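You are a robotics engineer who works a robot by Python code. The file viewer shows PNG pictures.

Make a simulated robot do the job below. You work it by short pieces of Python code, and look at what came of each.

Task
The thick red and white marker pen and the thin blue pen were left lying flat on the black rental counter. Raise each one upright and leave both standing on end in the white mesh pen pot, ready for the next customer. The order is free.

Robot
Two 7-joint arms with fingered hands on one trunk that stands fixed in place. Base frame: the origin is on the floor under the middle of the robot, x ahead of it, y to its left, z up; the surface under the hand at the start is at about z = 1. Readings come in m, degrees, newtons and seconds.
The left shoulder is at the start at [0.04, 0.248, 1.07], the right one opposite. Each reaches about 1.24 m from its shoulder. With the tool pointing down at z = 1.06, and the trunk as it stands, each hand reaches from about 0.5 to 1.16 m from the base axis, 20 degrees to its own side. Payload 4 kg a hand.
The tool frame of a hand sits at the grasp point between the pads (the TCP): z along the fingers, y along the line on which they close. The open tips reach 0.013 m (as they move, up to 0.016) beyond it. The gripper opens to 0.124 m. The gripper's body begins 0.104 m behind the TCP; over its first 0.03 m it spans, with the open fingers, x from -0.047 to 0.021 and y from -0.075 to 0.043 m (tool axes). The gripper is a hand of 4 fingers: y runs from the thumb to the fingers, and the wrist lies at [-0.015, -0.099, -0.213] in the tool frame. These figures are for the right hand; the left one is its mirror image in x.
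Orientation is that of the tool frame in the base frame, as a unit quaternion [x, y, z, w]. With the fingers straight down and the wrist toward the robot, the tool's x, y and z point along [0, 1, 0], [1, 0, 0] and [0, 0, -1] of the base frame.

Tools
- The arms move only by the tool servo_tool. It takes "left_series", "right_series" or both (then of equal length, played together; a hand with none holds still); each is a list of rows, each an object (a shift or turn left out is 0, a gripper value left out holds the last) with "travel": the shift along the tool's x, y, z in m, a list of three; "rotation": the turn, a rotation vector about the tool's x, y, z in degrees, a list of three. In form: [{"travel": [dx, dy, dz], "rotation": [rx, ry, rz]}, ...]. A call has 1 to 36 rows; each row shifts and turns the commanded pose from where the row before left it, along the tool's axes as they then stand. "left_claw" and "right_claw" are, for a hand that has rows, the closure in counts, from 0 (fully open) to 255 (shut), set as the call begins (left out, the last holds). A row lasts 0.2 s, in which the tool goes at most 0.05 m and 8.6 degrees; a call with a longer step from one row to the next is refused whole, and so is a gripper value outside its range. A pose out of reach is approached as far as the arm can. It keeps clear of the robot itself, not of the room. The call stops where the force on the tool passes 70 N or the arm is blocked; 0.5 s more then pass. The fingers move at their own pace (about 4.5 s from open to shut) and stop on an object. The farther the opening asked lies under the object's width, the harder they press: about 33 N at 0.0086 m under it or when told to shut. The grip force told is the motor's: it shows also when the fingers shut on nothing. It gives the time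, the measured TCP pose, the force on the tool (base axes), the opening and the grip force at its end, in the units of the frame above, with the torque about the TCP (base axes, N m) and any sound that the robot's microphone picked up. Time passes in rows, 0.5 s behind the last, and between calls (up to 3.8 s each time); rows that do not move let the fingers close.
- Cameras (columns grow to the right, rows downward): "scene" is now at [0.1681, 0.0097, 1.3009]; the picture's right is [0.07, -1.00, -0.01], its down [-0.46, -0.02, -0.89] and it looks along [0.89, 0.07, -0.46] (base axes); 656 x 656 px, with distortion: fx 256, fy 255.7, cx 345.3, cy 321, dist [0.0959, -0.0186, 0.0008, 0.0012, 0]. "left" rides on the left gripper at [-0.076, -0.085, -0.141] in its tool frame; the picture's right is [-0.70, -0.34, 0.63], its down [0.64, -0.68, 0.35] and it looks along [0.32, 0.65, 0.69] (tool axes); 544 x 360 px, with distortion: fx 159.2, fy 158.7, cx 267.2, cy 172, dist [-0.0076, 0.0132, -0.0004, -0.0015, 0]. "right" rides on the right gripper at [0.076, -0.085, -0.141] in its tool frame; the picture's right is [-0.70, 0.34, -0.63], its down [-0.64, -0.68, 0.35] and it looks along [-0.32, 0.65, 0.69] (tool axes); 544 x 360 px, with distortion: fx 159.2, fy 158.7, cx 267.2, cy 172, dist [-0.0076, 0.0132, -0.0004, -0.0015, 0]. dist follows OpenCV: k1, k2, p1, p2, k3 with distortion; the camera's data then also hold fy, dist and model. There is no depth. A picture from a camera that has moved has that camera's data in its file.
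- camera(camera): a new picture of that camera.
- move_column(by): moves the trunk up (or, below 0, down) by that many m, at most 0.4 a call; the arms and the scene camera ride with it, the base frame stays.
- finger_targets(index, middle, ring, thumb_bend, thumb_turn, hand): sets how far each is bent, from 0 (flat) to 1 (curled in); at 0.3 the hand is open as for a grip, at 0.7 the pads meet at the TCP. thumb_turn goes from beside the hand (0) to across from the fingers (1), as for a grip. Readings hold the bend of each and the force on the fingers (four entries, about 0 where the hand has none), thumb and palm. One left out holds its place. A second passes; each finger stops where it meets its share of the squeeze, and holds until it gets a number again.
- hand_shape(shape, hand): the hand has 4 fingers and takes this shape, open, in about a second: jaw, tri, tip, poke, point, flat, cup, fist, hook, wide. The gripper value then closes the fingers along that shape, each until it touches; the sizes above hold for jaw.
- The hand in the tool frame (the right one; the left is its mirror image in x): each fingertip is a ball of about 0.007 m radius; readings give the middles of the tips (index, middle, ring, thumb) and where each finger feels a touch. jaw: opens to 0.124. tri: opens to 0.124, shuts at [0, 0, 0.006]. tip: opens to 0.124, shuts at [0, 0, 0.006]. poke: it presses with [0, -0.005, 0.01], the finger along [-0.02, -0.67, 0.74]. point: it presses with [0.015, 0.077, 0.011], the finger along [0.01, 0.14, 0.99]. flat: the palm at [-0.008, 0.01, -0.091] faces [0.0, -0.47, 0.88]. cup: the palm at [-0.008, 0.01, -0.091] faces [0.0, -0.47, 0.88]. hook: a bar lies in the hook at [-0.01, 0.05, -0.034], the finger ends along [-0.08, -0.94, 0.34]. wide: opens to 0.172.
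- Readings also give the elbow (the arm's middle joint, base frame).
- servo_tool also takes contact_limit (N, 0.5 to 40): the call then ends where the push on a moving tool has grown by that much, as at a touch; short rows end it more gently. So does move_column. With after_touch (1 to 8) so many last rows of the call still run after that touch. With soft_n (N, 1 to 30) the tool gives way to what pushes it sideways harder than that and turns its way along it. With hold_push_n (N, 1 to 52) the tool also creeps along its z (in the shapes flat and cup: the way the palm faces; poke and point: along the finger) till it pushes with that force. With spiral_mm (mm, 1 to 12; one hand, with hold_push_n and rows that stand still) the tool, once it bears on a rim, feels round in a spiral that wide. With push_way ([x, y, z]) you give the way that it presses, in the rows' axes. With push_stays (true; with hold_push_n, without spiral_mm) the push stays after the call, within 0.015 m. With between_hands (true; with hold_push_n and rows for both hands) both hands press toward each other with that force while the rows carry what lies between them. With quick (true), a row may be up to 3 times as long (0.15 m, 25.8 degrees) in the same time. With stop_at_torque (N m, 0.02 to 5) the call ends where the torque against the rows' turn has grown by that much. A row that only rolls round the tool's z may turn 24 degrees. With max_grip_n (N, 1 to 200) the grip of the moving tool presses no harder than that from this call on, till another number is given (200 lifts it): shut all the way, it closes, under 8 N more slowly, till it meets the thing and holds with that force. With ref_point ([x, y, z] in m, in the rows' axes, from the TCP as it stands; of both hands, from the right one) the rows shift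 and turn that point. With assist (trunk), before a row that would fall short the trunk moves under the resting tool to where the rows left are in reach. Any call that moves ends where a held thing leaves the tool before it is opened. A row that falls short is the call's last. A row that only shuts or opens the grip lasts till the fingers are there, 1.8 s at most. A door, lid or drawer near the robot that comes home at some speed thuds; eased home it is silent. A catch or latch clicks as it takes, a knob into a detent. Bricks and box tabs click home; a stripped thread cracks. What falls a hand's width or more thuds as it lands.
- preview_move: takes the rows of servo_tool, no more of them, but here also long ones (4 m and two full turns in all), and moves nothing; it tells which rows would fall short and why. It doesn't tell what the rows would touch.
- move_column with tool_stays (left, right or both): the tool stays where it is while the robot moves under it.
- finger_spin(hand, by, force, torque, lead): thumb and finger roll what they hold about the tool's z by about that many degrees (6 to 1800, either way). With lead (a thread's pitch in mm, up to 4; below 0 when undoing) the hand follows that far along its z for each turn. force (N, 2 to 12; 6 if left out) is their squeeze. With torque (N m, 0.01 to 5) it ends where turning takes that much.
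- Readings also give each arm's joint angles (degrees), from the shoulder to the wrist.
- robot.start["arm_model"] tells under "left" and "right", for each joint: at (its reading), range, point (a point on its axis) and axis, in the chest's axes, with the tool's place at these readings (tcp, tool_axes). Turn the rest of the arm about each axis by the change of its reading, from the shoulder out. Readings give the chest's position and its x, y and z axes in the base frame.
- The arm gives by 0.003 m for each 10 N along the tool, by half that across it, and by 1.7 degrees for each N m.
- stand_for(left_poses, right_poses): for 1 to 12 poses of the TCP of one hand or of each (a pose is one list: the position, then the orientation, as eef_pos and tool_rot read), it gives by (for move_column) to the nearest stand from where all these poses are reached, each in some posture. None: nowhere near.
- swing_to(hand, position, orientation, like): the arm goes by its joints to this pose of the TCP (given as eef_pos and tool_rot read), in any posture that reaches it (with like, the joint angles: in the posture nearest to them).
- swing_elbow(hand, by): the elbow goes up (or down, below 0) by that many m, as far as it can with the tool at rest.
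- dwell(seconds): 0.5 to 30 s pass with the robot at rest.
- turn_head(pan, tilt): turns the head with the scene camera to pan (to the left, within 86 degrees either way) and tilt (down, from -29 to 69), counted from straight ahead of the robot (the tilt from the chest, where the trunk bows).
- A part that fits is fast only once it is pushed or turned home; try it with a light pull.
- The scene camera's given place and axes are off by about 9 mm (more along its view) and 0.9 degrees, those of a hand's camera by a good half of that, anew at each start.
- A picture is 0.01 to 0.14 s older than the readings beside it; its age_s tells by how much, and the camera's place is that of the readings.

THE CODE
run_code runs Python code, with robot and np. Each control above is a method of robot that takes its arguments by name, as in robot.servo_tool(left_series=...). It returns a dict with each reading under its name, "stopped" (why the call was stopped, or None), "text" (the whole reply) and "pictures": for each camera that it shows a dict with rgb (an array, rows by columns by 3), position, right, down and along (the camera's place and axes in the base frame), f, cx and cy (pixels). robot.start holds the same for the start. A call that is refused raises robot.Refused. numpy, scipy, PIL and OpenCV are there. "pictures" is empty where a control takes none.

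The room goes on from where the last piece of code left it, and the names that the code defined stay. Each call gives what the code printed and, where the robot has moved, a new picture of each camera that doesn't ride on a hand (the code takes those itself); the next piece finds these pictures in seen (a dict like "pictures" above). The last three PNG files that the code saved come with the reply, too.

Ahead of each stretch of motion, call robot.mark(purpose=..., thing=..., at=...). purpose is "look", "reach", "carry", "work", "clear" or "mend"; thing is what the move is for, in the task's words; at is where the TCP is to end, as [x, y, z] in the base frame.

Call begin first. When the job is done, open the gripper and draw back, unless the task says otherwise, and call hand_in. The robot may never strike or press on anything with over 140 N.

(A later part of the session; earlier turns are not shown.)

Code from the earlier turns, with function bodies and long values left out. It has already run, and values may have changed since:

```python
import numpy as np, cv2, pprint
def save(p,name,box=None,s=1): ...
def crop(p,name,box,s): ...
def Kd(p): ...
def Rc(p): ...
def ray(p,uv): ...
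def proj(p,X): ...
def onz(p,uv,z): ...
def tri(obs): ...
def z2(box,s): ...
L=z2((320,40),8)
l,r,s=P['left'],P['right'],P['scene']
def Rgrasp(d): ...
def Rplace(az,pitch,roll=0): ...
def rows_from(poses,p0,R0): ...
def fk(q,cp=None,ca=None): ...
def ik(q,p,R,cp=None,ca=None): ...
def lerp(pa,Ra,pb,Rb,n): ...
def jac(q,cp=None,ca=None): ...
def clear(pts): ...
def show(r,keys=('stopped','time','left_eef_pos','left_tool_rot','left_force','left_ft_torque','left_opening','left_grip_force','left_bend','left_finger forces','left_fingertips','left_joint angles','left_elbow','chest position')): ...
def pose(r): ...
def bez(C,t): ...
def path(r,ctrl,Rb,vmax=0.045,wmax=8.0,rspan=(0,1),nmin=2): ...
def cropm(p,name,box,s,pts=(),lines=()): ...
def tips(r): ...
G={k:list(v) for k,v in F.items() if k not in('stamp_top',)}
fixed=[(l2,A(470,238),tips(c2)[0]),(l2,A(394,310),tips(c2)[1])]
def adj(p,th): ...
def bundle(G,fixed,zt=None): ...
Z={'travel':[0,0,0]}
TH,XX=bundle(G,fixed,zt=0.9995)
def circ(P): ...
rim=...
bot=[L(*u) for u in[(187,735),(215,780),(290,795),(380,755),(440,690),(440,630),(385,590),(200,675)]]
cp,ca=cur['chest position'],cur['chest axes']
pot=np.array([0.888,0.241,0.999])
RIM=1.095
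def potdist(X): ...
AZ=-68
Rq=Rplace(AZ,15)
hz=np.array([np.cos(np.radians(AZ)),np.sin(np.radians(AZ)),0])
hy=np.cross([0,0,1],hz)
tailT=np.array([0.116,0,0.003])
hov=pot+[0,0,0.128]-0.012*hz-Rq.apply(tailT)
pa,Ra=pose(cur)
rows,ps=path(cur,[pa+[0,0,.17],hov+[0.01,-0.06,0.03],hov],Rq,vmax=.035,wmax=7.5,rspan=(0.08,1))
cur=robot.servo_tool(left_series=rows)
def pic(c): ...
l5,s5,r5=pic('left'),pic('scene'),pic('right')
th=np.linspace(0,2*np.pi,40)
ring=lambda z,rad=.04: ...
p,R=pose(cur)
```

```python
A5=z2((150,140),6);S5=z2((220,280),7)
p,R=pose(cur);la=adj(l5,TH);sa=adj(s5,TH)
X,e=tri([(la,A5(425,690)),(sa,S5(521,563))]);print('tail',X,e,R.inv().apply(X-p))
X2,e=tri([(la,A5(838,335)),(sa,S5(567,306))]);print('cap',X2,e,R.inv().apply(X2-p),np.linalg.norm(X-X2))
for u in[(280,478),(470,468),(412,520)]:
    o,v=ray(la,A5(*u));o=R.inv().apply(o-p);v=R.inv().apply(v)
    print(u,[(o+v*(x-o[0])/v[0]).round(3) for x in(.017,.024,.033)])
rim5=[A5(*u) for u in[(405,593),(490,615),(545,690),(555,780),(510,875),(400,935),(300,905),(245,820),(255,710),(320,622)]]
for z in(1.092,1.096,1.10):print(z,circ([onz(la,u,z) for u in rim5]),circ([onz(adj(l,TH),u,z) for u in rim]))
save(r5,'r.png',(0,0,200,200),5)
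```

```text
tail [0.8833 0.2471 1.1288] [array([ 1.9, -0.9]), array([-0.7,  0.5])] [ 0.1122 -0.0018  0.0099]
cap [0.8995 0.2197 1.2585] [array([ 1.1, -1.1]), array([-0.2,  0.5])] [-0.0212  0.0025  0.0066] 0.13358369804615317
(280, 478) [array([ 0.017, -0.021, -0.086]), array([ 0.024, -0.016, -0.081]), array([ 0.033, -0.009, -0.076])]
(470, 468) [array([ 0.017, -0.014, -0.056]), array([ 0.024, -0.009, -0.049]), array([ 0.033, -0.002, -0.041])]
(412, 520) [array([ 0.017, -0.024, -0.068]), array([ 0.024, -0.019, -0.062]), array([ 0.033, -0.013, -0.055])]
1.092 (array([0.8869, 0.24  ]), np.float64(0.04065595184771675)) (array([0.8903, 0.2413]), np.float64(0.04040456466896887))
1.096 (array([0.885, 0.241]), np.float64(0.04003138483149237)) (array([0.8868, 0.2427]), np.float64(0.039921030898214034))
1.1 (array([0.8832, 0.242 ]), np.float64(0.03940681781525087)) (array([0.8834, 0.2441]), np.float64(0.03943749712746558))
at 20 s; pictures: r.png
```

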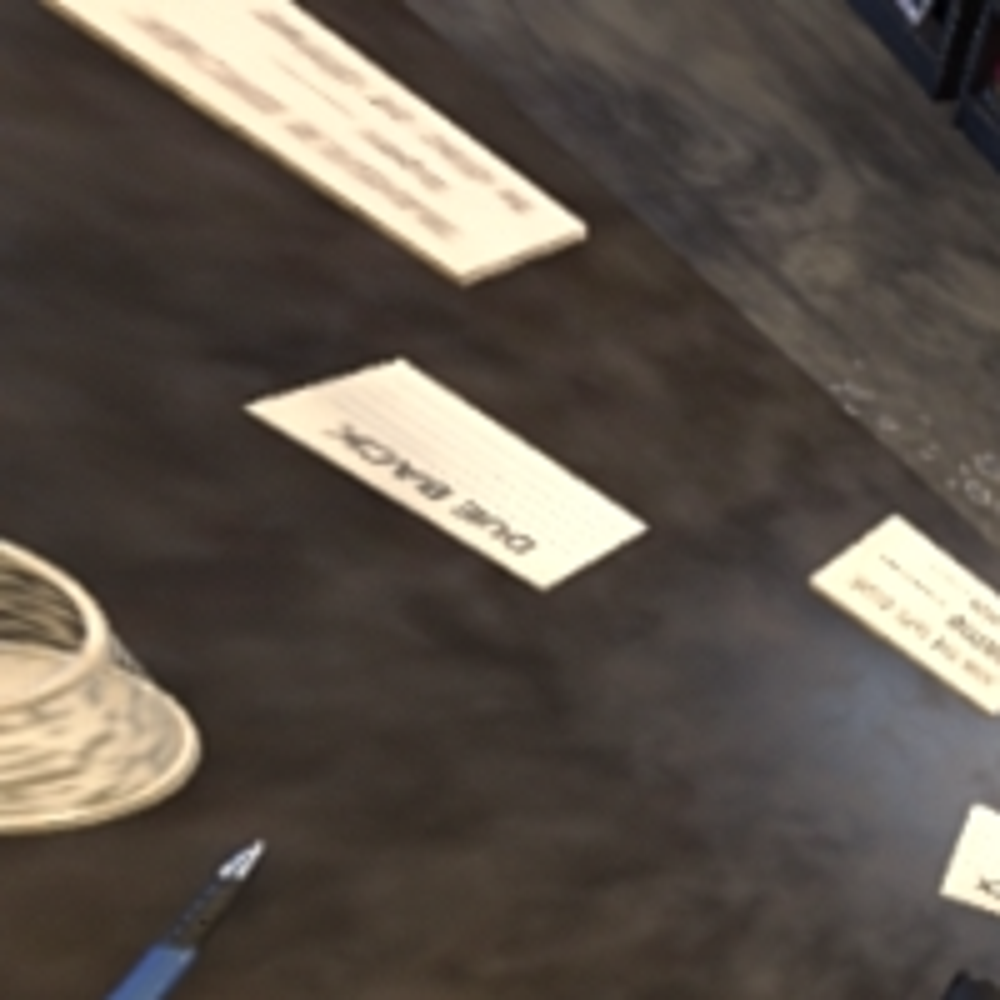

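```python
pot=np.array([0.886,0.2405,0.999]);tailT=np.array([0.115,-0.001,0.010])
Rq2=Rplace(AZ,19)
fin=pot+[0,0,0.005]-0.016*hz-Rq2.apply(tailT);print(fin)
robot.mark(purpose='carry',thing='thick red and white marker pen',at=fin.tolist())
cur=robot.swing_elbow(hand='left',by=0.12);show(cur,('stopped','left_eef_pos','left_elbow','left_joint angles','left_finger forces'))
if cur['left_elbow'][2]>1.07 and cur['left_finger forces'][4]>6:
    rows,ps=path(cur,[fin+[0,0,.014]],Rq2,vmax=.025)
    cur=robot.servo_tool(left_series=rows);show(cur,('stopped','left_eef_pos','left_force','left_elbow','left_finger forces'))
    if not cur['stopped'] and np.linalg.norm(cur['left_force'])<3:
        rows,ps=path(cur,[fin],Rq2,vmax=.004)
        cur=robot.servo_tool(left_series=rows,contact_limit=2.5)
show(cur)
l6,s6=pic('left'),pic('scene');p,R=pose(cur)
cropm(adj(l6,TH),'a.png',(150,140,330,310),6,[p+R.apply(tailT)],[ring(1.093),ring(1.003)])
cropm(adj(s6,TH),'b.png',(240,330,360,420),9,[p+R.apply(tailT)],[ring(1.093),ring(1.003)])
```

```text
[0.8914 0.2298 1.116 ]
stopped None
left_eef_pos [0.8934, 0.2283, 1.2398]
left_elbow [0.3278, 0.6201, 1.1205]
left_joint angles [56.7, 48.3, -43.0, 97.1, 59.3, -34.2, 90.5]
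left_finger forces [6.3, 5.7, 0.0, 0.1, 11.9, 0.0]
stopped None
left_eef_pos [0.89, 0.2298, 1.1285]
left_force [0.4, -0.1, -1.4]
left_elbow [0.3077, 0.618, 1.0871]
left_finger forces [6.0, 6.0, 0.1, 0.0, 11.6, 0.0]
stopped stopped in row 4 (left hand): the force on the tool changed by as much as was asked; the commanded pose now lies on the row's line, as far along as the tool got
time 25.0
left_eef_pos [0.8941, 0.2303, 1.1183]
left_tool_rot [0.455, 0.675, -0.326, 0.481]
left_force [-0.1, 0.7, 0.0]
left_ft_torque [0.05, -0.02, -0.01]
left_opening 0.0181
left_grip_force 11.9
left_bend [0.64, 0.65, 1.0, 0.64, 1.0]
left_finger forces [5.2, 7.1, 0.7, 0.0, 11.9, 0.1]
left_fingertips [[-0.0077, 0.0159, 0.0055], [0.009, 0.0149, 0.004], [0.0239, -0.0055, -0.0801], [0.0015, -0.0162, 0.0068]]
left_joint angles [50.0, 47.9, -45.2, 95.1, 56.2, -28.9, 87.0]
left_elbow [0.3076, 0.6165, 1.0779]
chest position [-0.0223, 0.0026, 1.2971]
at 25 s; pictures: scene, a.png, b.png
```

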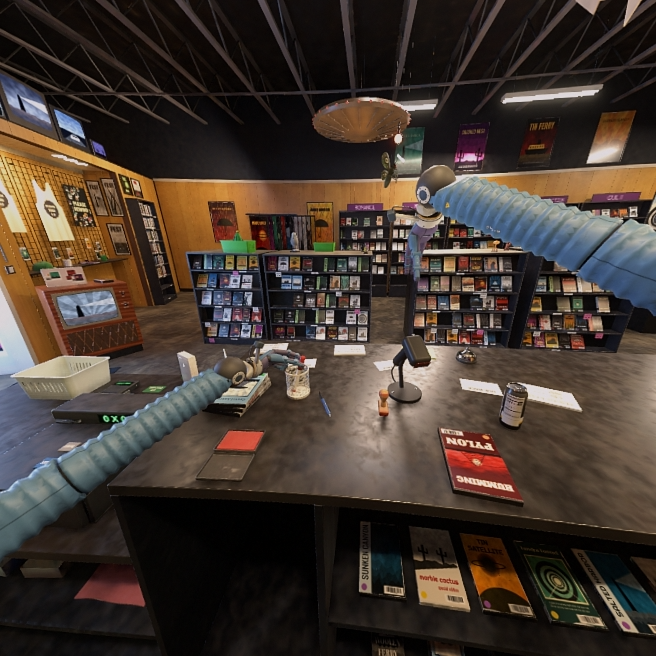

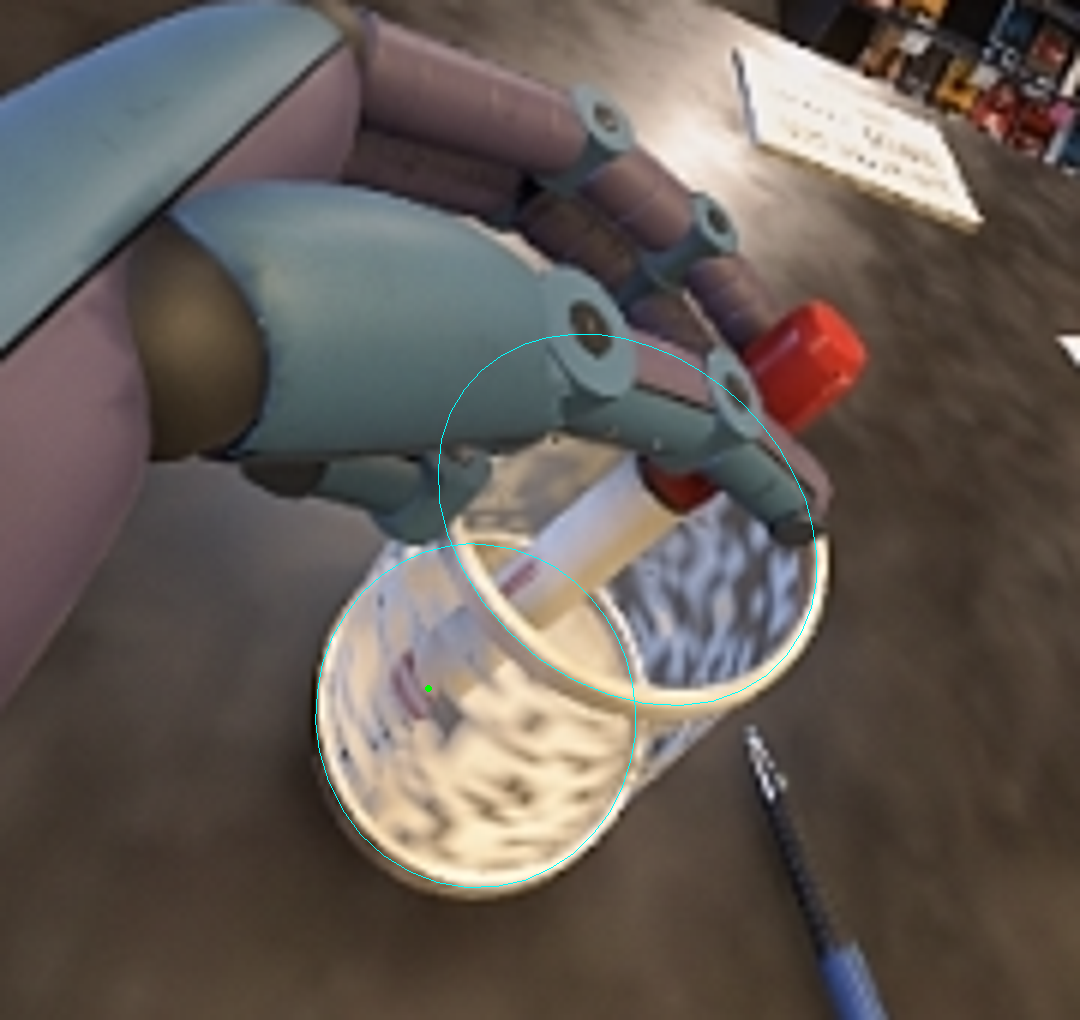

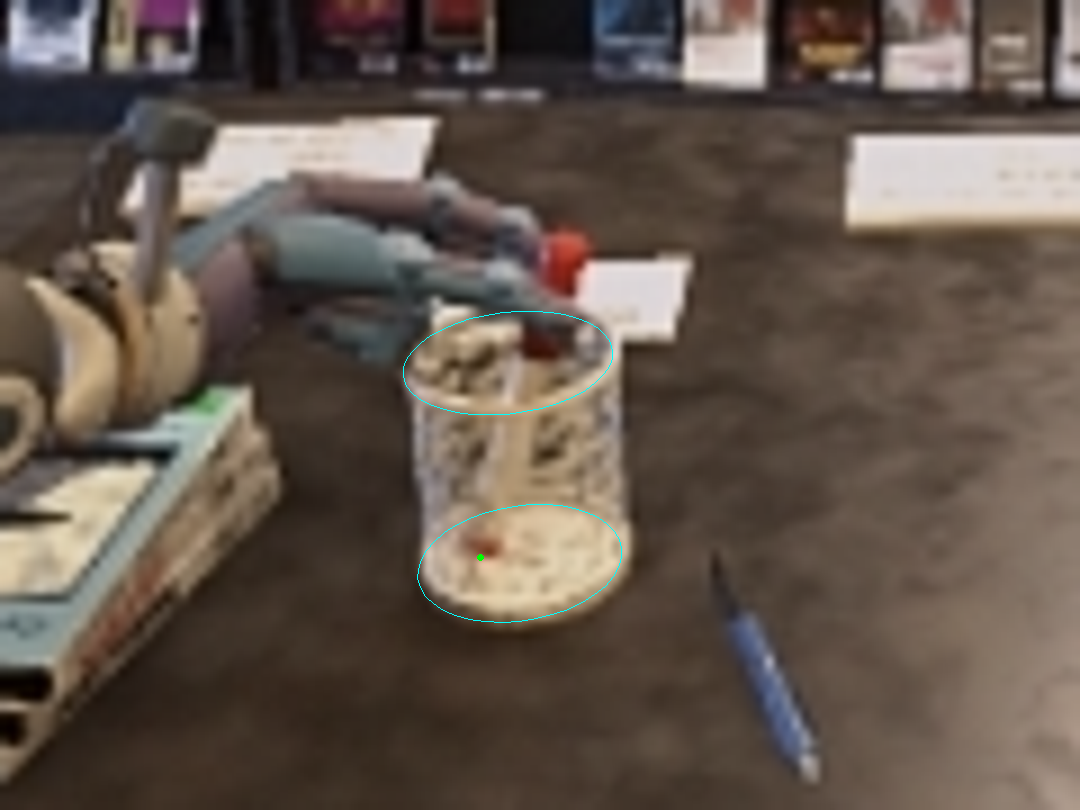

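```python
robot.mark(purpose='clear',thing='thick red and white marker pen',at=cur['left_eef_pos'])
cur=robot.finger_targets(index=0.56,middle=0.56,thumb_bend=0.56,hand='left')
show(cur);print([x for x in cur['text'].split('\n') if 'sound' in x or 'touch' in x])
l7,s7=pic('left'),pic('scene');p,R=pose(cur)
cropm(adj(l7,TH),'a.png',(150,140,330,310),6,[],[ring(1.093),ring(1.003)])
cropm(adj(s7,TH),'b.png',(240,330,360,420),9,[],[ring(1.093),ring(1.003)])
```

```text
stopped None
time 25.9
left_eef_pos [0.894, 0.2303, 1.1184]
left_tool_rot [0.455, 0.675, -0.326, 0.481]
left_force [0.0, 0.9, 0.6]
left_ft_torque [0.02, 0.02, -0.01]
left_opening 0.0437
left_grip_force 0.5
left_bend [0.57, 0.57, 1.0, 0.56, 1.0]
left_finger forces [0.0, 0.0, 0.4, 0.0, 0.1, 0.0]
left_fingertips [[-0.0071, 0.0284, 0.004], [0.0077, 0.0273, 0.0041], [0.0239, -0.0055, -0.0801], [0.0042, -0.0299, 0.007]]
left_joint angles [50.0, 47.9, -45.2, 95.1, 56.2, -28.9, 87.0]
left_elbow [0.3076, 0.6165, 1.0779]
chest position [-0.0223, 0.0026, 1.2971]
['left_touch: [-, -, [0.0348, 0.0188, -0.0365], -]']
at 26 s; pictures: scene, a.png, b.png
```

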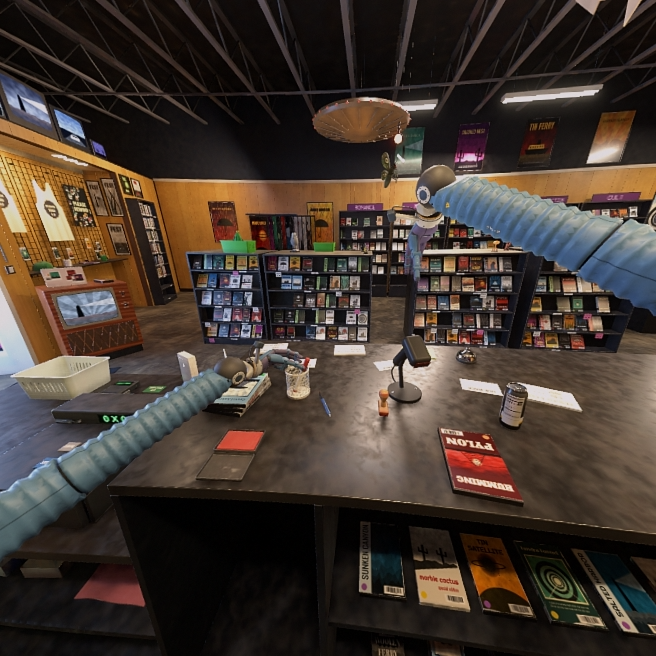

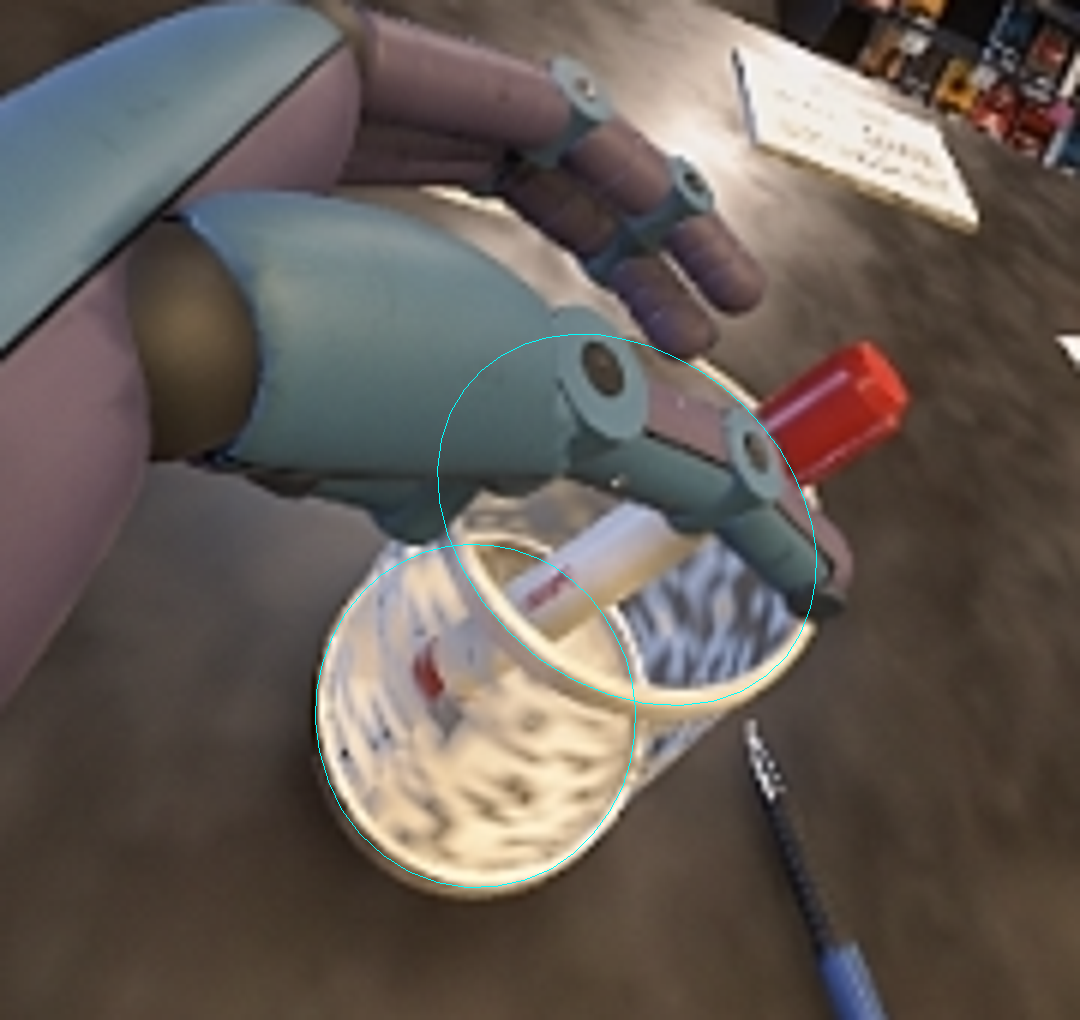

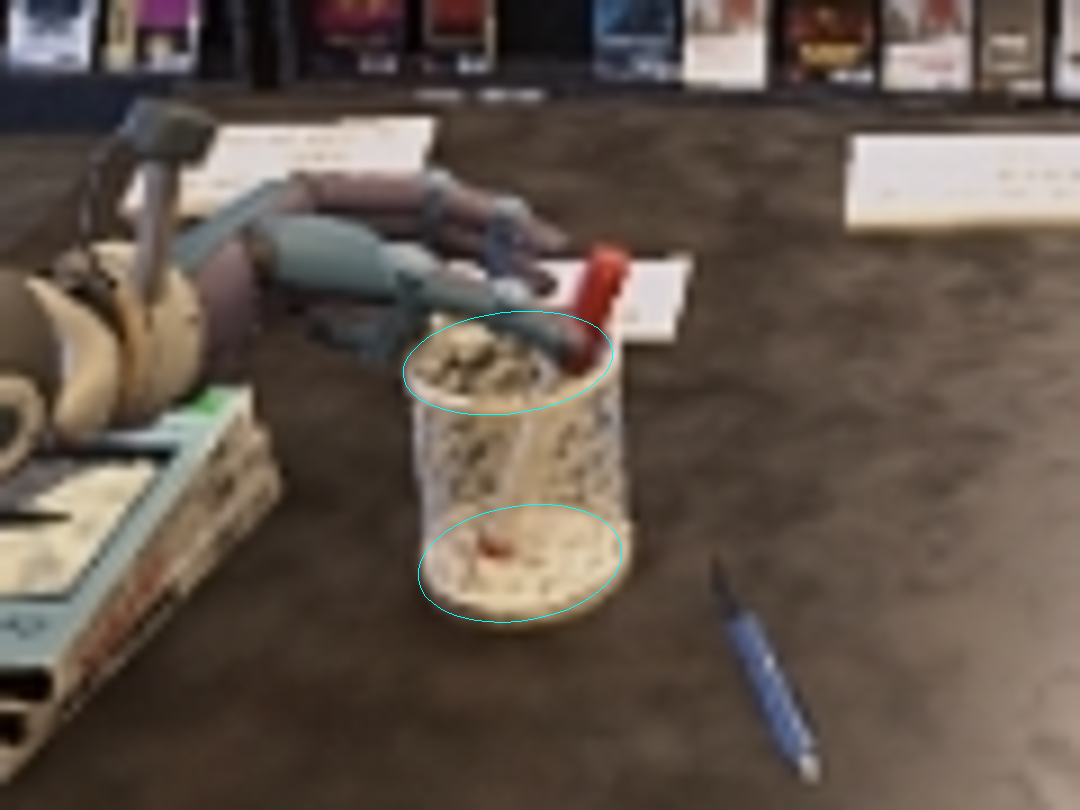

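```python
c7=cur
dp=XX['p_tip']-XX['p_end'];dp[2]=0;Lp=np.linalg.norm(dp);dp/=Lp
Rp=Rgrasp(dp);gp=XX['p_end']+0.028*dp;gp[2]=1.013
pa,Ra=pose(cur)
rows,ps=path(cur,[pa+[0,0,.11]-0.02*hz,gp+[0,0,.21],gp+[0,0,.04]],Rp,vmax=.035,wmax=7.5,rspan=(0.1,0.92))
H=np.array([[0,-.038,.014],[.016,.036,.012],[-.016,.036,.012],[.035,.019,-.036],[.035,-.02,-.06],[.047,.04,-.1],[.012,-.06,-.08],[.02,.06,-.04]])
print(len(rows),[round(potdist(p+R.apply(H)),3) for p,R in ps]);print([p.round(3).tolist() for p,R in ps[:8]])
pv=robot.preview_move(left_series=rows)['text'];print(pv)
if pv.startswith('every'):
    robot.mark(purpose='reach',thing='thin blue pen',at=gp.tolist())
    cur=robot.servo_tool(left_series=rows);c8=cur
    show(cur)
    l8,s8=pic('left'),pic('scene')
    cropm(adj(l8,TH),'a.png',(200,150,340,280),8,list(tips(cur)[[0,1,3]])+[XX['p_tip'],XX['p_end'],XX['p_ring']])
    save(l8,'l.png',None,2)
```

```text
24 [np.float64(0.008), np.float64(0.015), np.float64(0.024), np.float64(0.034), np.float64(0.046), np.float64(0.057), np.float64(0.066), np.float64(0.075), np.float64(0.081), np.float64(0.085), np.float64(0.088), np.float64(0.09), np.float64(0.091), np.float64(0.093), np.float64(0.094), np.float64(0.095), np.float64(0.095), np.float64(0.094), np.float64(0.094), np.float64(0.091), np.float64(0.086), np.float64(0.08), np.float64(0.076), np.float64(0.073)]
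[[0.894, 0.231, 1.124], [0.893, 0.232, 1.132], [0.891, 0.232, 1.14], [0.889, 0.232, 1.15], [0.886, 0.23, 1.159], [0.882, 0.227, 1.168], [0.877, 0.222, 1.176], [0.871, 0.217, 1.183]]
every row is in reach
left fingertips at the last pose, as now bent (base frame): [[0.795, 0.091, 1.049], [0.809, 0.098, 1.049], [0.81, 0.135, 1.133], [0.782, 0.148, 1.046]]
stopped None
time 31.8
left_eef_pos [0.7902, 0.1181, 1.0536]
left_tool_rot [0.977, 0.212, -0.002, 0.0]
left_force [0.8, 0.8, 1.3]
left_ft_torque [-0.02, -0.02, -0.03]
left_opening 0.0437
left_grip_force 0.0
left_bend [0.56, 0.56, 1.0, 0.56, 1.0]
left_finger forces [0.0, 0.1, 0.0, 0.1, 0.1, 0.0]
left_fingertips [[-0.008, 0.0275, 0.0053], [0.009, 0.0288, 0.0038], [0.0239, -0.0055, -0.0801], [0.0034, -0.0287, 0.0078]]
left_joint angles [71.4, 38.5, -65.5, 92.2, 86.3, -67.3, -17.6]
left_elbow [0.4192, 0.5471, 1.1799]
chest position [-0.0219, 0.0015, 1.2974]
at 32 s; pictures: scene, a.png, l.png
```

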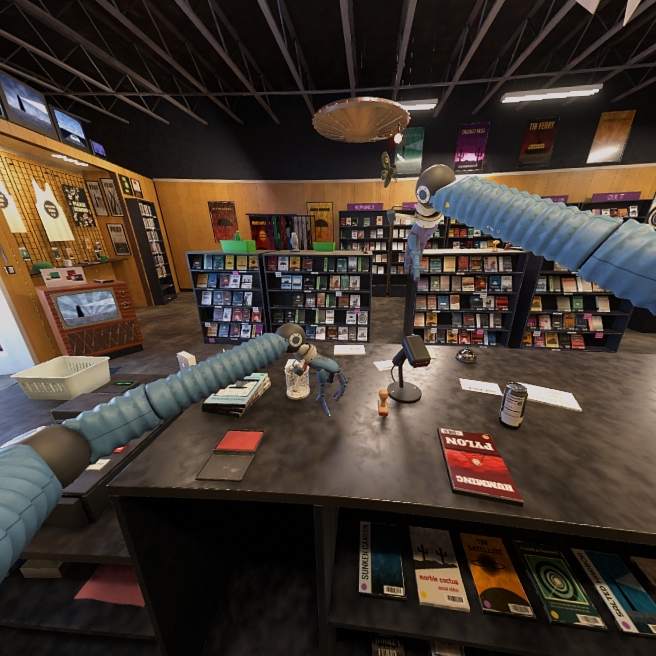

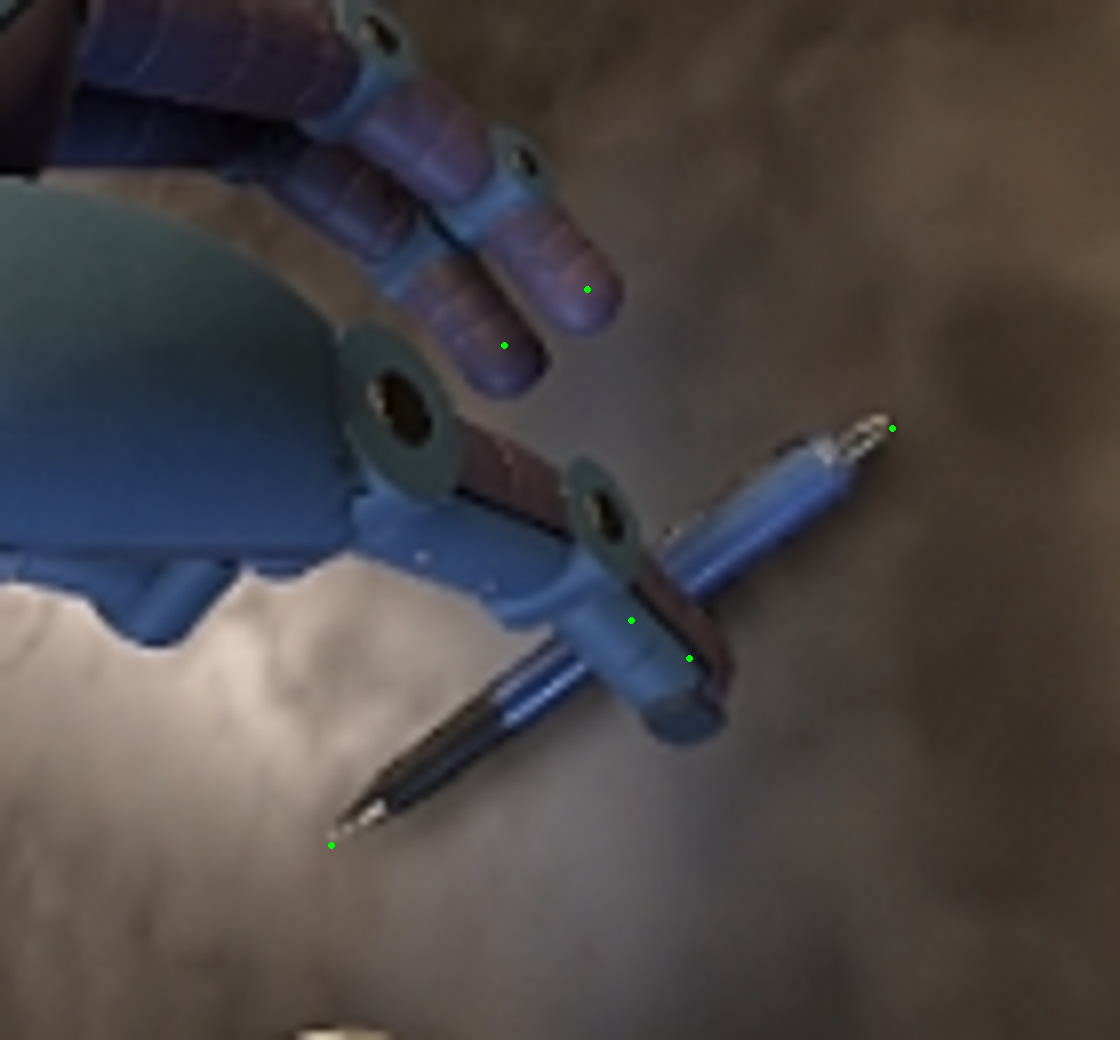

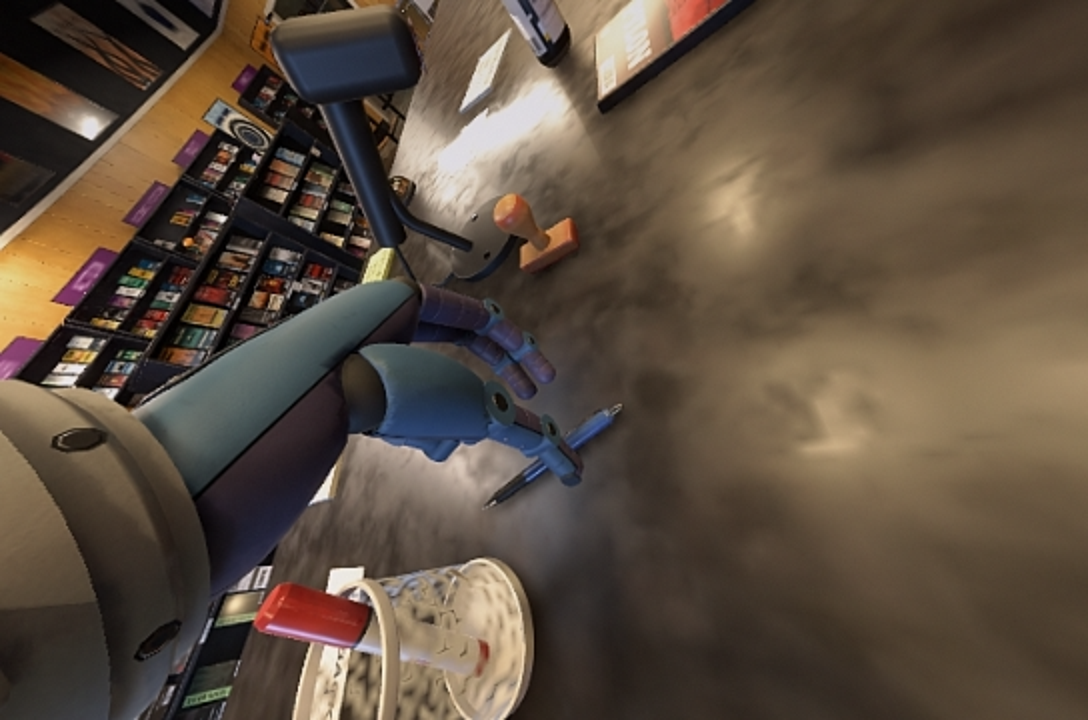

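```python
A8=z2((200,150),8);la=adj(l8,TH)
pe=onz(la,A8(887,420),1.0045);pt=onz(la,A8(328,840),1.003);print(pe,pt,onz(la,A8(832,460),1.0045))
dp=pt-pe;dp[2]=0;Lp=np.linalg.norm(dp);dp/=Lp;print(Lp)
Rp=Rgrasp(dp);gp=pe+0.027*dp;gp[2]=1.0115
robot.mark(purpose='reach',thing='thin blue pen',at=gp.tolist())
rows,ps=path(cur,[gp+[0,0,.008],gp],Rp,vmax=.008)
cur=robot.servo_tool(left_series=rows,left_claw=198,contact_limit=3)
show(cur)
l9=pic('left')
cropm(adj(l9,TH),'a.png',(200,150,340,280),8,list(tips(cur)[[0,1,3]])+[pe,pt])
```

```text
[0.767  0.1068 1.0045] [0.8968 0.1664 1.003 ] [0.7776 0.1115 1.0045]
0.1429116183712854
stopped stopped in row 9 (left hand): the force on the tool changed by as much as was asked; the commanded pose now lies on the row's line, as far along as the tool got
time 34.6
left_eef_pos [0.7927, 0.1196, 1.0136]
left_tool_rot [0.977, 0.212, 0.001, -0.001]
left_force [0.1, 0.0, 1.1]
left_ft_torque [0.04, -0.02, -0.05]
left_opening 0.0268
left_grip_force 0.1
left_bend [0.61, 0.61, 0.95, 0.61, 1.0]
left_finger forces [0.0, 0.1, 0.0, 0.1, 1.6, 0.1]
left_fingertips [[-0.0092, 0.0215, 0.0054], [0.0089, 0.0212, 0.0052], [0.0249, -0.0096, -0.0669], [0.0002, -0.0221, 0.007]]
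left_joint angles [68.7, 38.4, -65.9, 91.6, 84.6, -65.0, -19.1]
left_elbow [0.4146, 0.5456, 1.157]
chest position [-0.022, 0.0014, 1.2974]
at 35 s; pictures: scene, a.png
```

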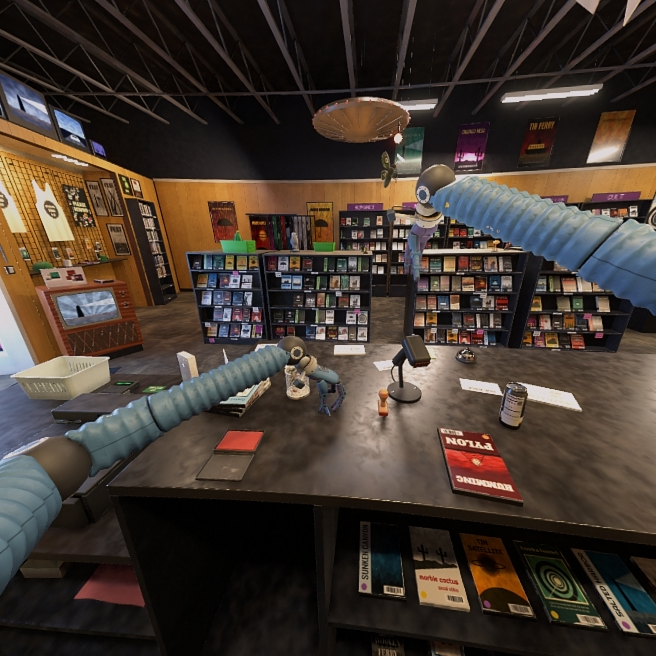

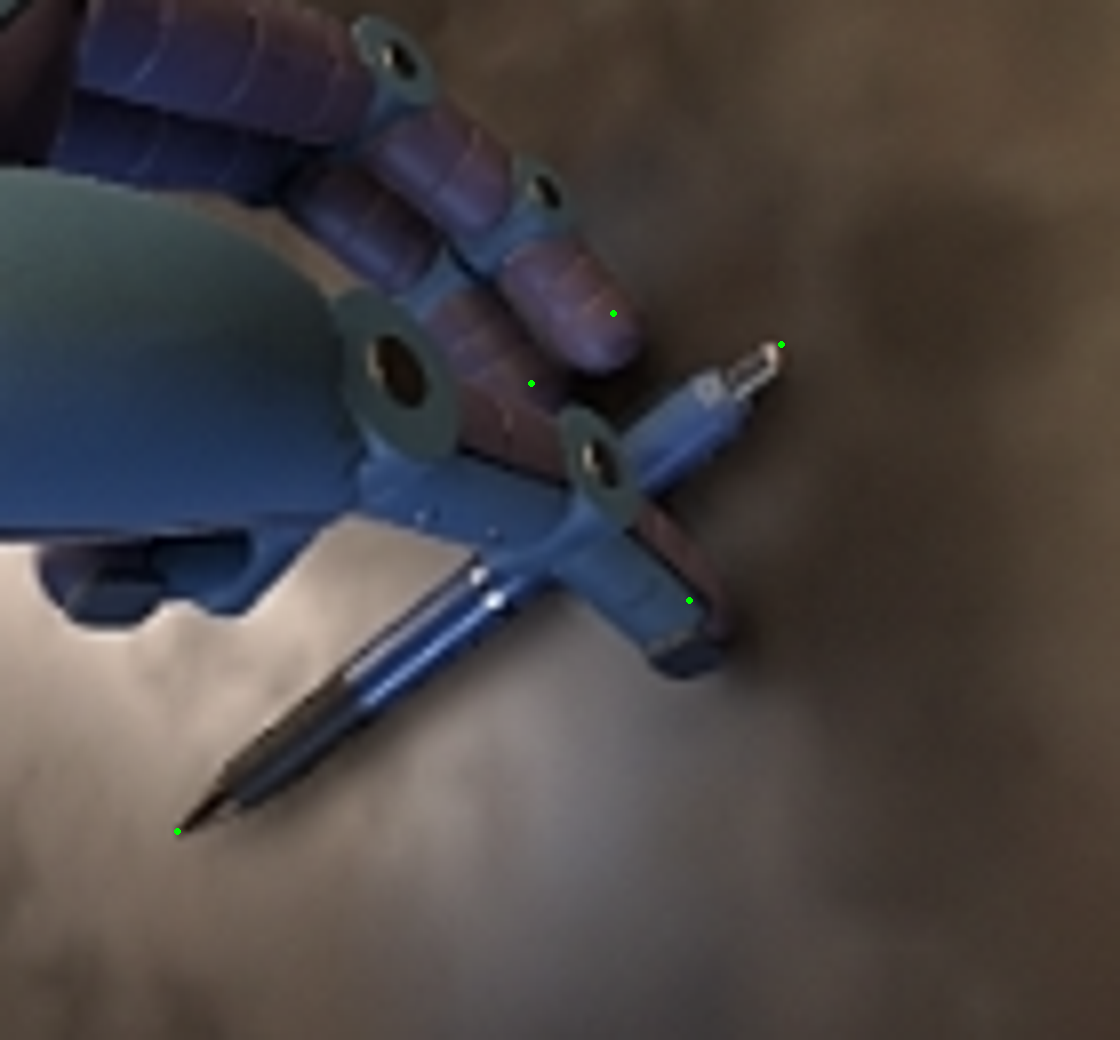

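```python
cur=robot.servo_tool(left_series=[{'travel':[0,0,0.0004]}]+[Z]*5,left_claw=255,max_grip_n=8)
print('\n'.join(x for x in cur['text'].split('\n') if not x.startswith('right')))
l10=pic('left');c10=cur
cropm(adj(l10,TH),'a.png',(200,150,340,280),8,list(tips(cur)[[0,1,3]])+[pe,pt])
cropm(adj(l8,TH),'b.png',(110,260,290,360),6,[],[ring(1.095),ring(1.003)])
```

```text
time: 36.9
left_eef_pos: [0.7927, 0.1194, 1.0133]
left_tool_rot: [0.977, 0.212, 0.001, -0.001]
left_force: [-0.3, 0.3, 2.1]
left_mean force: [-0.53, 0.66, 1.83]
left_ft_torque: [0.05, 0.02, 0.01]
left_opening: 0.0085
left_grip_force: 8.1
left_shape: tri
left_bend: [0.7, 0.7, 1.0, 0.65, 1.0]
left_finger forces: [3.5, 3.5, 0.0, 0.0, 7.7, 0.0]
left_fingertips: [[-0.0089, 0.0076, 0.005], [0.009, 0.0076, 0.0051], [0.0247, -0.0069, -0.0793], [0.0004, -0.0146, 0.0078]]
left_touch: [[-0.0091, 0.0038, 0.0045], [0.0088, 0.0027, 0.0048], -, [0.0004, -0.0086, 0.0072]]
left_joint angles: [68.7, 38.4, -65.9, 91.5, 84.5, -64.9, -19.1]
left_elbow: [0.4147, 0.5443, 1.1568]
left joints allow a turn about the tool's z of: [150.0, -180.0]
trunk travel left (down, up): [-0.454, 0.024]
chest position: [-0.0222, 0.0015, 1.2974]
chest axes: [[1.0, 0.0, -0.0077], [0.0, 1.0, -0.0006], [0.0077, 0.0006, 1.0]]
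head pan, tilt: [4.1, 18.8]
at 37 s; pictures: scene, a.png, b.png
```

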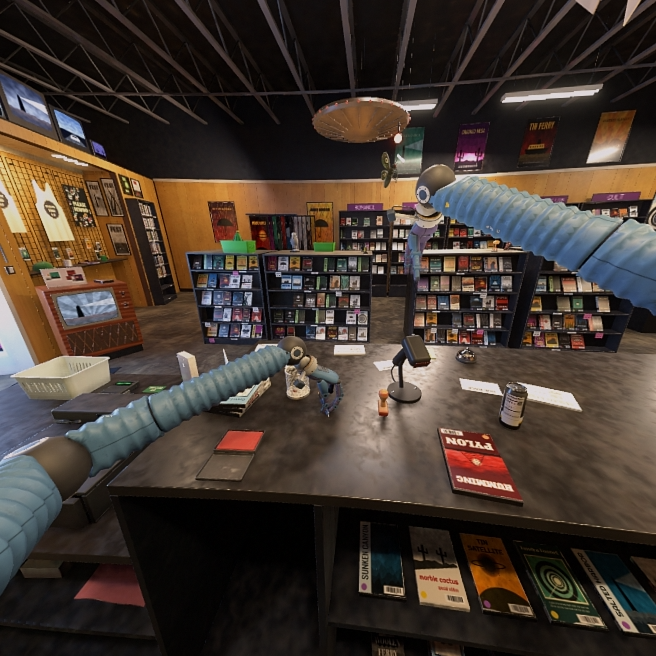

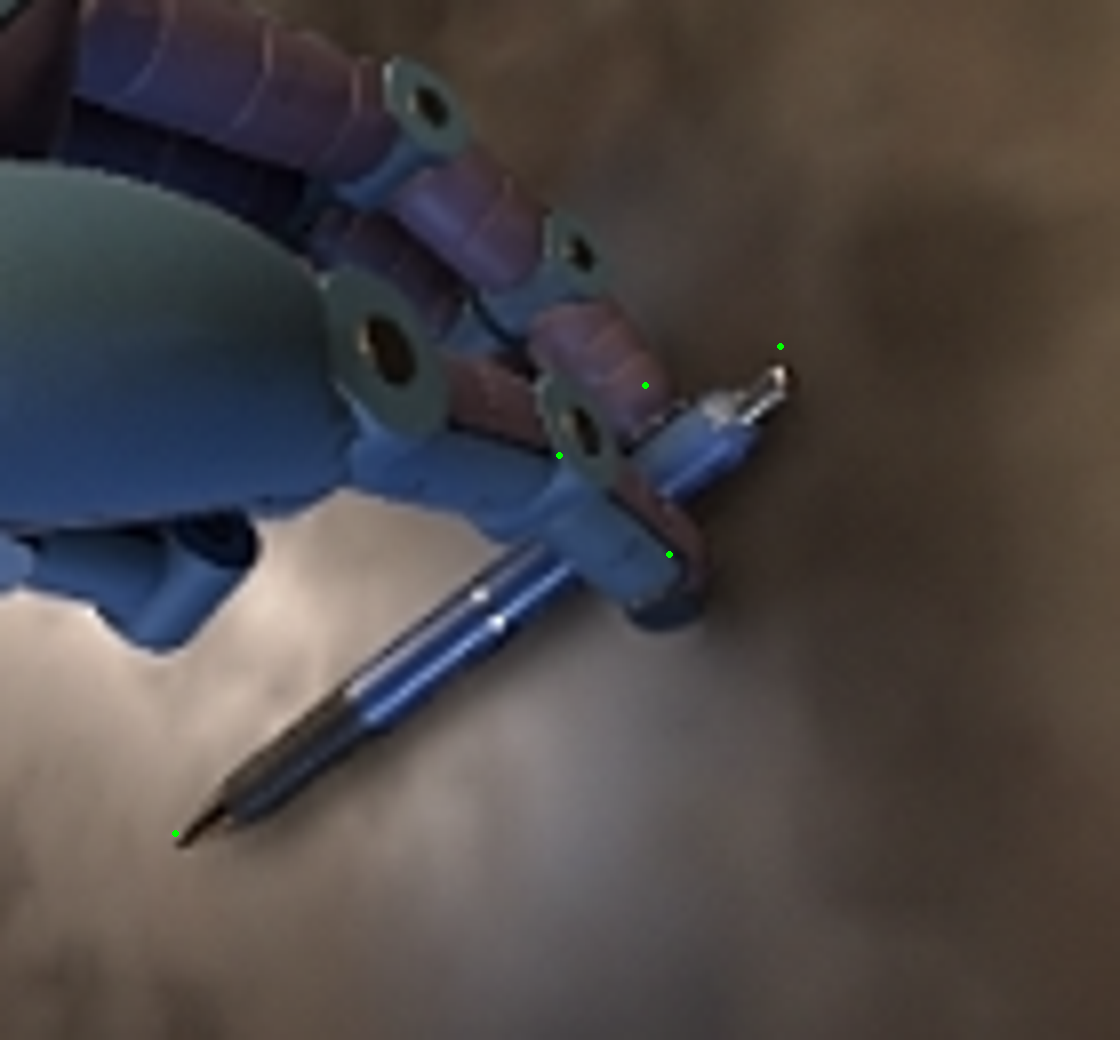

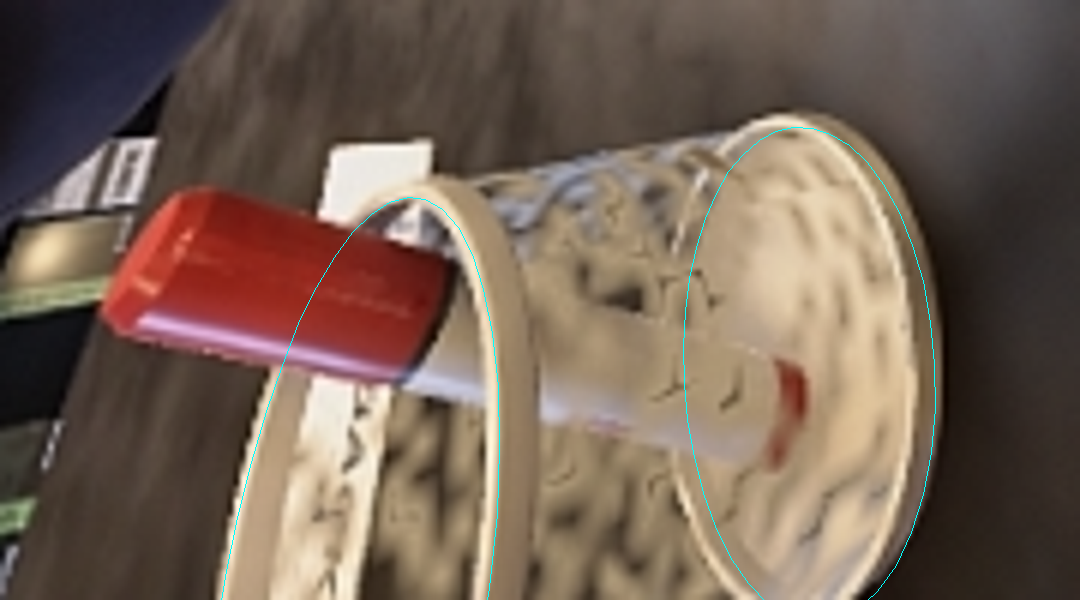

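```python
B8=z2((110,260),6);S7=z2((240,330),9)
mt,e=tri([(adj(l7,TH),A5(880,378)),(adj(l8,TH),B8(148,255)),(adj(s7,TH),S7(610,250))]);print(mt,e)
mb,e=tri([(adj(l7,TH),A5(435,672)),(adj(l8,TH),B8(785,412)),(adj(s7,TH),S7(494,548))]);print(mb,e)
loc=lambda X:np.array([(X-pot)@hz,(X-pot)@hy,X[2]]).round(4)
print(loc(mt),loc(mb))
MK=np.linspace(mb,mt,40)
def mkdist(X): return np.linalg.norm(np.atleast_2d(X)[:,None]-MK[None],axis=2).min()-0.0095
tipT=np.array([0.115,-0.003,0.008]);topT=np.array([-0.028,-0.003,0.007])
Rq3=Rplace(AZ,12)
foot=pot-0.018*hz-0.018*hy
hov=foot+[0,0,0.125]-Rq3.apply(tipT)
pa,Ra=pose(cur)
rows,ps=path(cur,[pa+[0,0,.2],hov+[-0.04,-0.04,0.035],hov],Rq3,vmax=.035,wmax=7.5,rspan=(0.08,1))
print(len(rows),hov,robot.preview_move(left_series=rows)['text'])
q=np.array(cur['left_joint angles'])
for p,R in ps+[(hov-[0,0,d],Rq3) for d in(.03,.06,.09,.115)]:
    q=ik(q,p,R,cp,ca);pn=p+R.apply(np.linspace(topT,tipT,20))
    print(p.round(3),pn[-1].round(3),round(potdist(pn),3),round(mkdist(pn),3),'hand',round(potdist(p+R.apply(H)),3),round(mkdist(p+R.apply([[.009,.008,.005],[.009,.018,.005]]))-.007,3),'arm',round(clear(fk(q,cp,ca)[2]),3))
```

```text
[0.9044 0.2039 1.129 ] [array([ 0.8, -1.5]), array([-1.9,  0.3]), array([-0.1,  1. ])]
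[0.8891 0.2529 1.004 ] [array([ 1.3, -0.6]), array([-0.7,  1.3]), array([-0.2,  0.6])]
[0.0409 0.0033 1.129 ] [-0.0103  0.0075  1.004 ]
22 [0.8714 0.2367 1.2382] every row is in reach
left fingertips at the last pose, as now bent (base frame): [[0.88, 0.234, 1.245], [0.879, 0.237, 1.227], [0.833, 0.31, 1.23], [0.859, 0.225, 1.236]]
[0.793 0.119 1.025] [0.896 0.17  1.017] 0.029 0.063 hand 0.071 0.136 arm 0.18
[0.793 0.12  1.041] [0.896 0.17  1.033] 0.029 0.057 hand 0.07 0.132 arm 0.187
[0.793 0.121 1.059] [0.897 0.171 1.051] 0.028 0.049 hand 0.073 0.127 arm 0.196
[0.794 0.123 1.079] [0.895 0.178 1.066] 0.021 0.038 hand 0.076 0.121 arm 0.2
[0.796 0.125 1.101] [0.892 0.186 1.081] 0.013 0.026 hand 0.083 0.114 arm 0.205
[0.798 0.129 1.123] [0.889 0.194 1.096] 0.005 0.015 hand 0.091 0.107 arm 0.209
[0.8   0.134 1.144] [0.886 0.203 1.109] 0.014 0.009 hand 0.098 0.101 arm 0.212
[0.804 0.14  1.165] [0.882 0.212 1.121] 0.026 0.012 hand 0.106 0.098 arm 0.215
[0.807 0.147 1.183] [0.879 0.22  1.13 ] 0.035 0.02 hand 0.11 0.097 arm 0.217
[0.812 0.155 1.2  ] [0.875 0.229 1.138] 0.043 0.03 hand 0.116 0.097 arm 0.219
[0.817 0.163 1.214] [0.872 0.236 1.143] 0.048 0.038 hand 0.122 0.098 arm 0.221
[0.823 0.172 1.225] [0.869 0.242 1.147] 0.052 0.046 hand 0.128 0.1 arm 0.221
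[0.828 0.181 1.234] [0.866 0.248 1.148] 0.053 0.052 hand 0.133 0.101 arm 0.222
[0.834 0.19  1.241] [0.864 0.251 1.148] 0.053 0.056 hand 0.136 0.102 arm 0.222
[0.84  0.199 1.245] [0.862 0.254 1.146] 0.051 0.058 hand 0.139 0.102 arm 0.221
[0.846 0.207 1.247] [0.861 0.255 1.144] 0.049 0.059 hand 0.14 0.102 arm 0.22
[0.852 0.214 1.248] [0.86  0.256 1.14 ] 0.045 0.058 hand 0.139 0.1 arm 0.218
[0.857 0.221 1.247] [0.86  0.255 1.137] 0.042 0.057 hand 0.134 0.098 arm 0.214
[0.862 0.226 1.245] [0.861 0.254 1.133] 0.038 0.054 hand 0.129 0.096 arm 0.209
[0.866 0.231 1.242] [0.861 0.253 1.129] 0.034 0.052 hand 0.124 0.094 arm 0.203
[0.869 0.234 1.24 ] [0.862 0.252 1.126] 0.031 0.05 hand 0.12 0.092 arm 0.196
[0.871 0.237 1.238] [0.863 0.25  1.124] 0.029 0.048 hand 0.116 0.09 arm 0.191
[0.871 0.237 1.208] [0.863 0.25  1.094] 0.0 0.038 hand 0.086 0.063 arm 0.174
[0.871 0.237 1.178] [0.863 0.25  1.064] 0.0 0.029 hand 0.056 0.039 arm 0.156
[0.871 0.237 1.148] [0.863 0.25  1.034] 0.0 0.021 hand 0.027 0.024 arm 0.138
[0.871 0.237 1.123] [0.863 0.25  1.009] 0.0 0.017 hand 0.003 0.014 arm 0.122
at 37 s; pictures: scene
```

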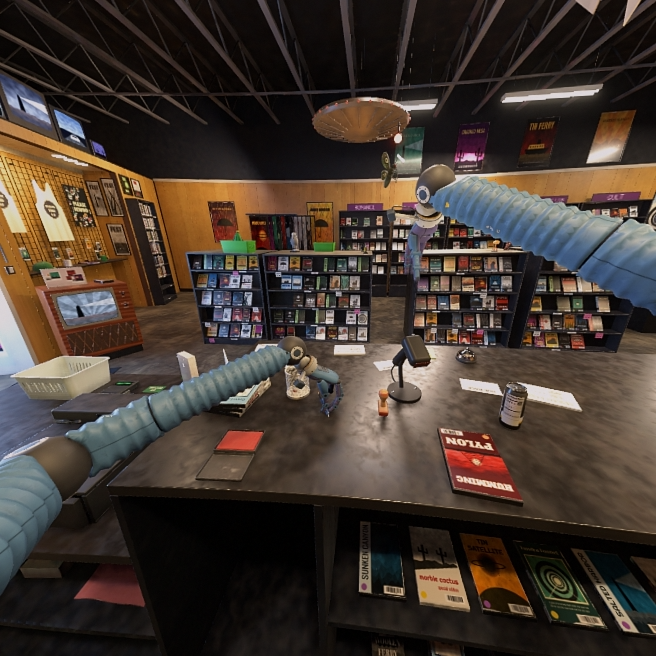

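```python
Rq3=Rplace(AZ,14)
hov=foot+0.004*hz+[0,0,0.125]-Rq3.apply(tipT)
rows,ps=path(cur,[pa+[-0.035,-0.015,.21],hov+[-0.05,-0.04,0.035],hov],Rq3,vmax=.035,wmax=8,rspan=(0.18,1))
dd=[(round(potdist(pn),3),round(mkdist(pn),3)) for pn in[p+R.apply(np.linspace(topT,tipT,20)) for p,R in ps]]
pv=robot.preview_move(left_series=rows)['text'];print(len(rows),np.min(dd,0),pv)
if np.min(dd)>0.022 and pv.startswith('every'):
    robot.mark(purpose='carry',thing='thin blue pen',at=[0.873,0.233,1.123])
    cur=robot.servo_tool(left_series=rows);c11=cur
    show(cur)
    l11,s11=pic('left'),pic('scene');p,R=pose(cur)
    cropm(adj(l11,TH),'a.png',(150,140,330,310),6,[p+R.apply(tipT),mt,mb,foot],[ring(1.095),ring(1.003)])
    cropm(adj(s11,TH),'b.png',(250,300,350,410),9,[p+R.apply(tipT)],[ring(1.095),ring(1.003)])
```

```text
23 [0.028 0.02 ] every row is in reach
left fingertips at the last pose, as now bent (base frame): [[0.883, 0.226, 1.244], [0.882, 0.23, 1.227], [0.836, 0.303, 1.232], [0.862, 0.217, 1.235]]
at 37 s; pictures: scene
```

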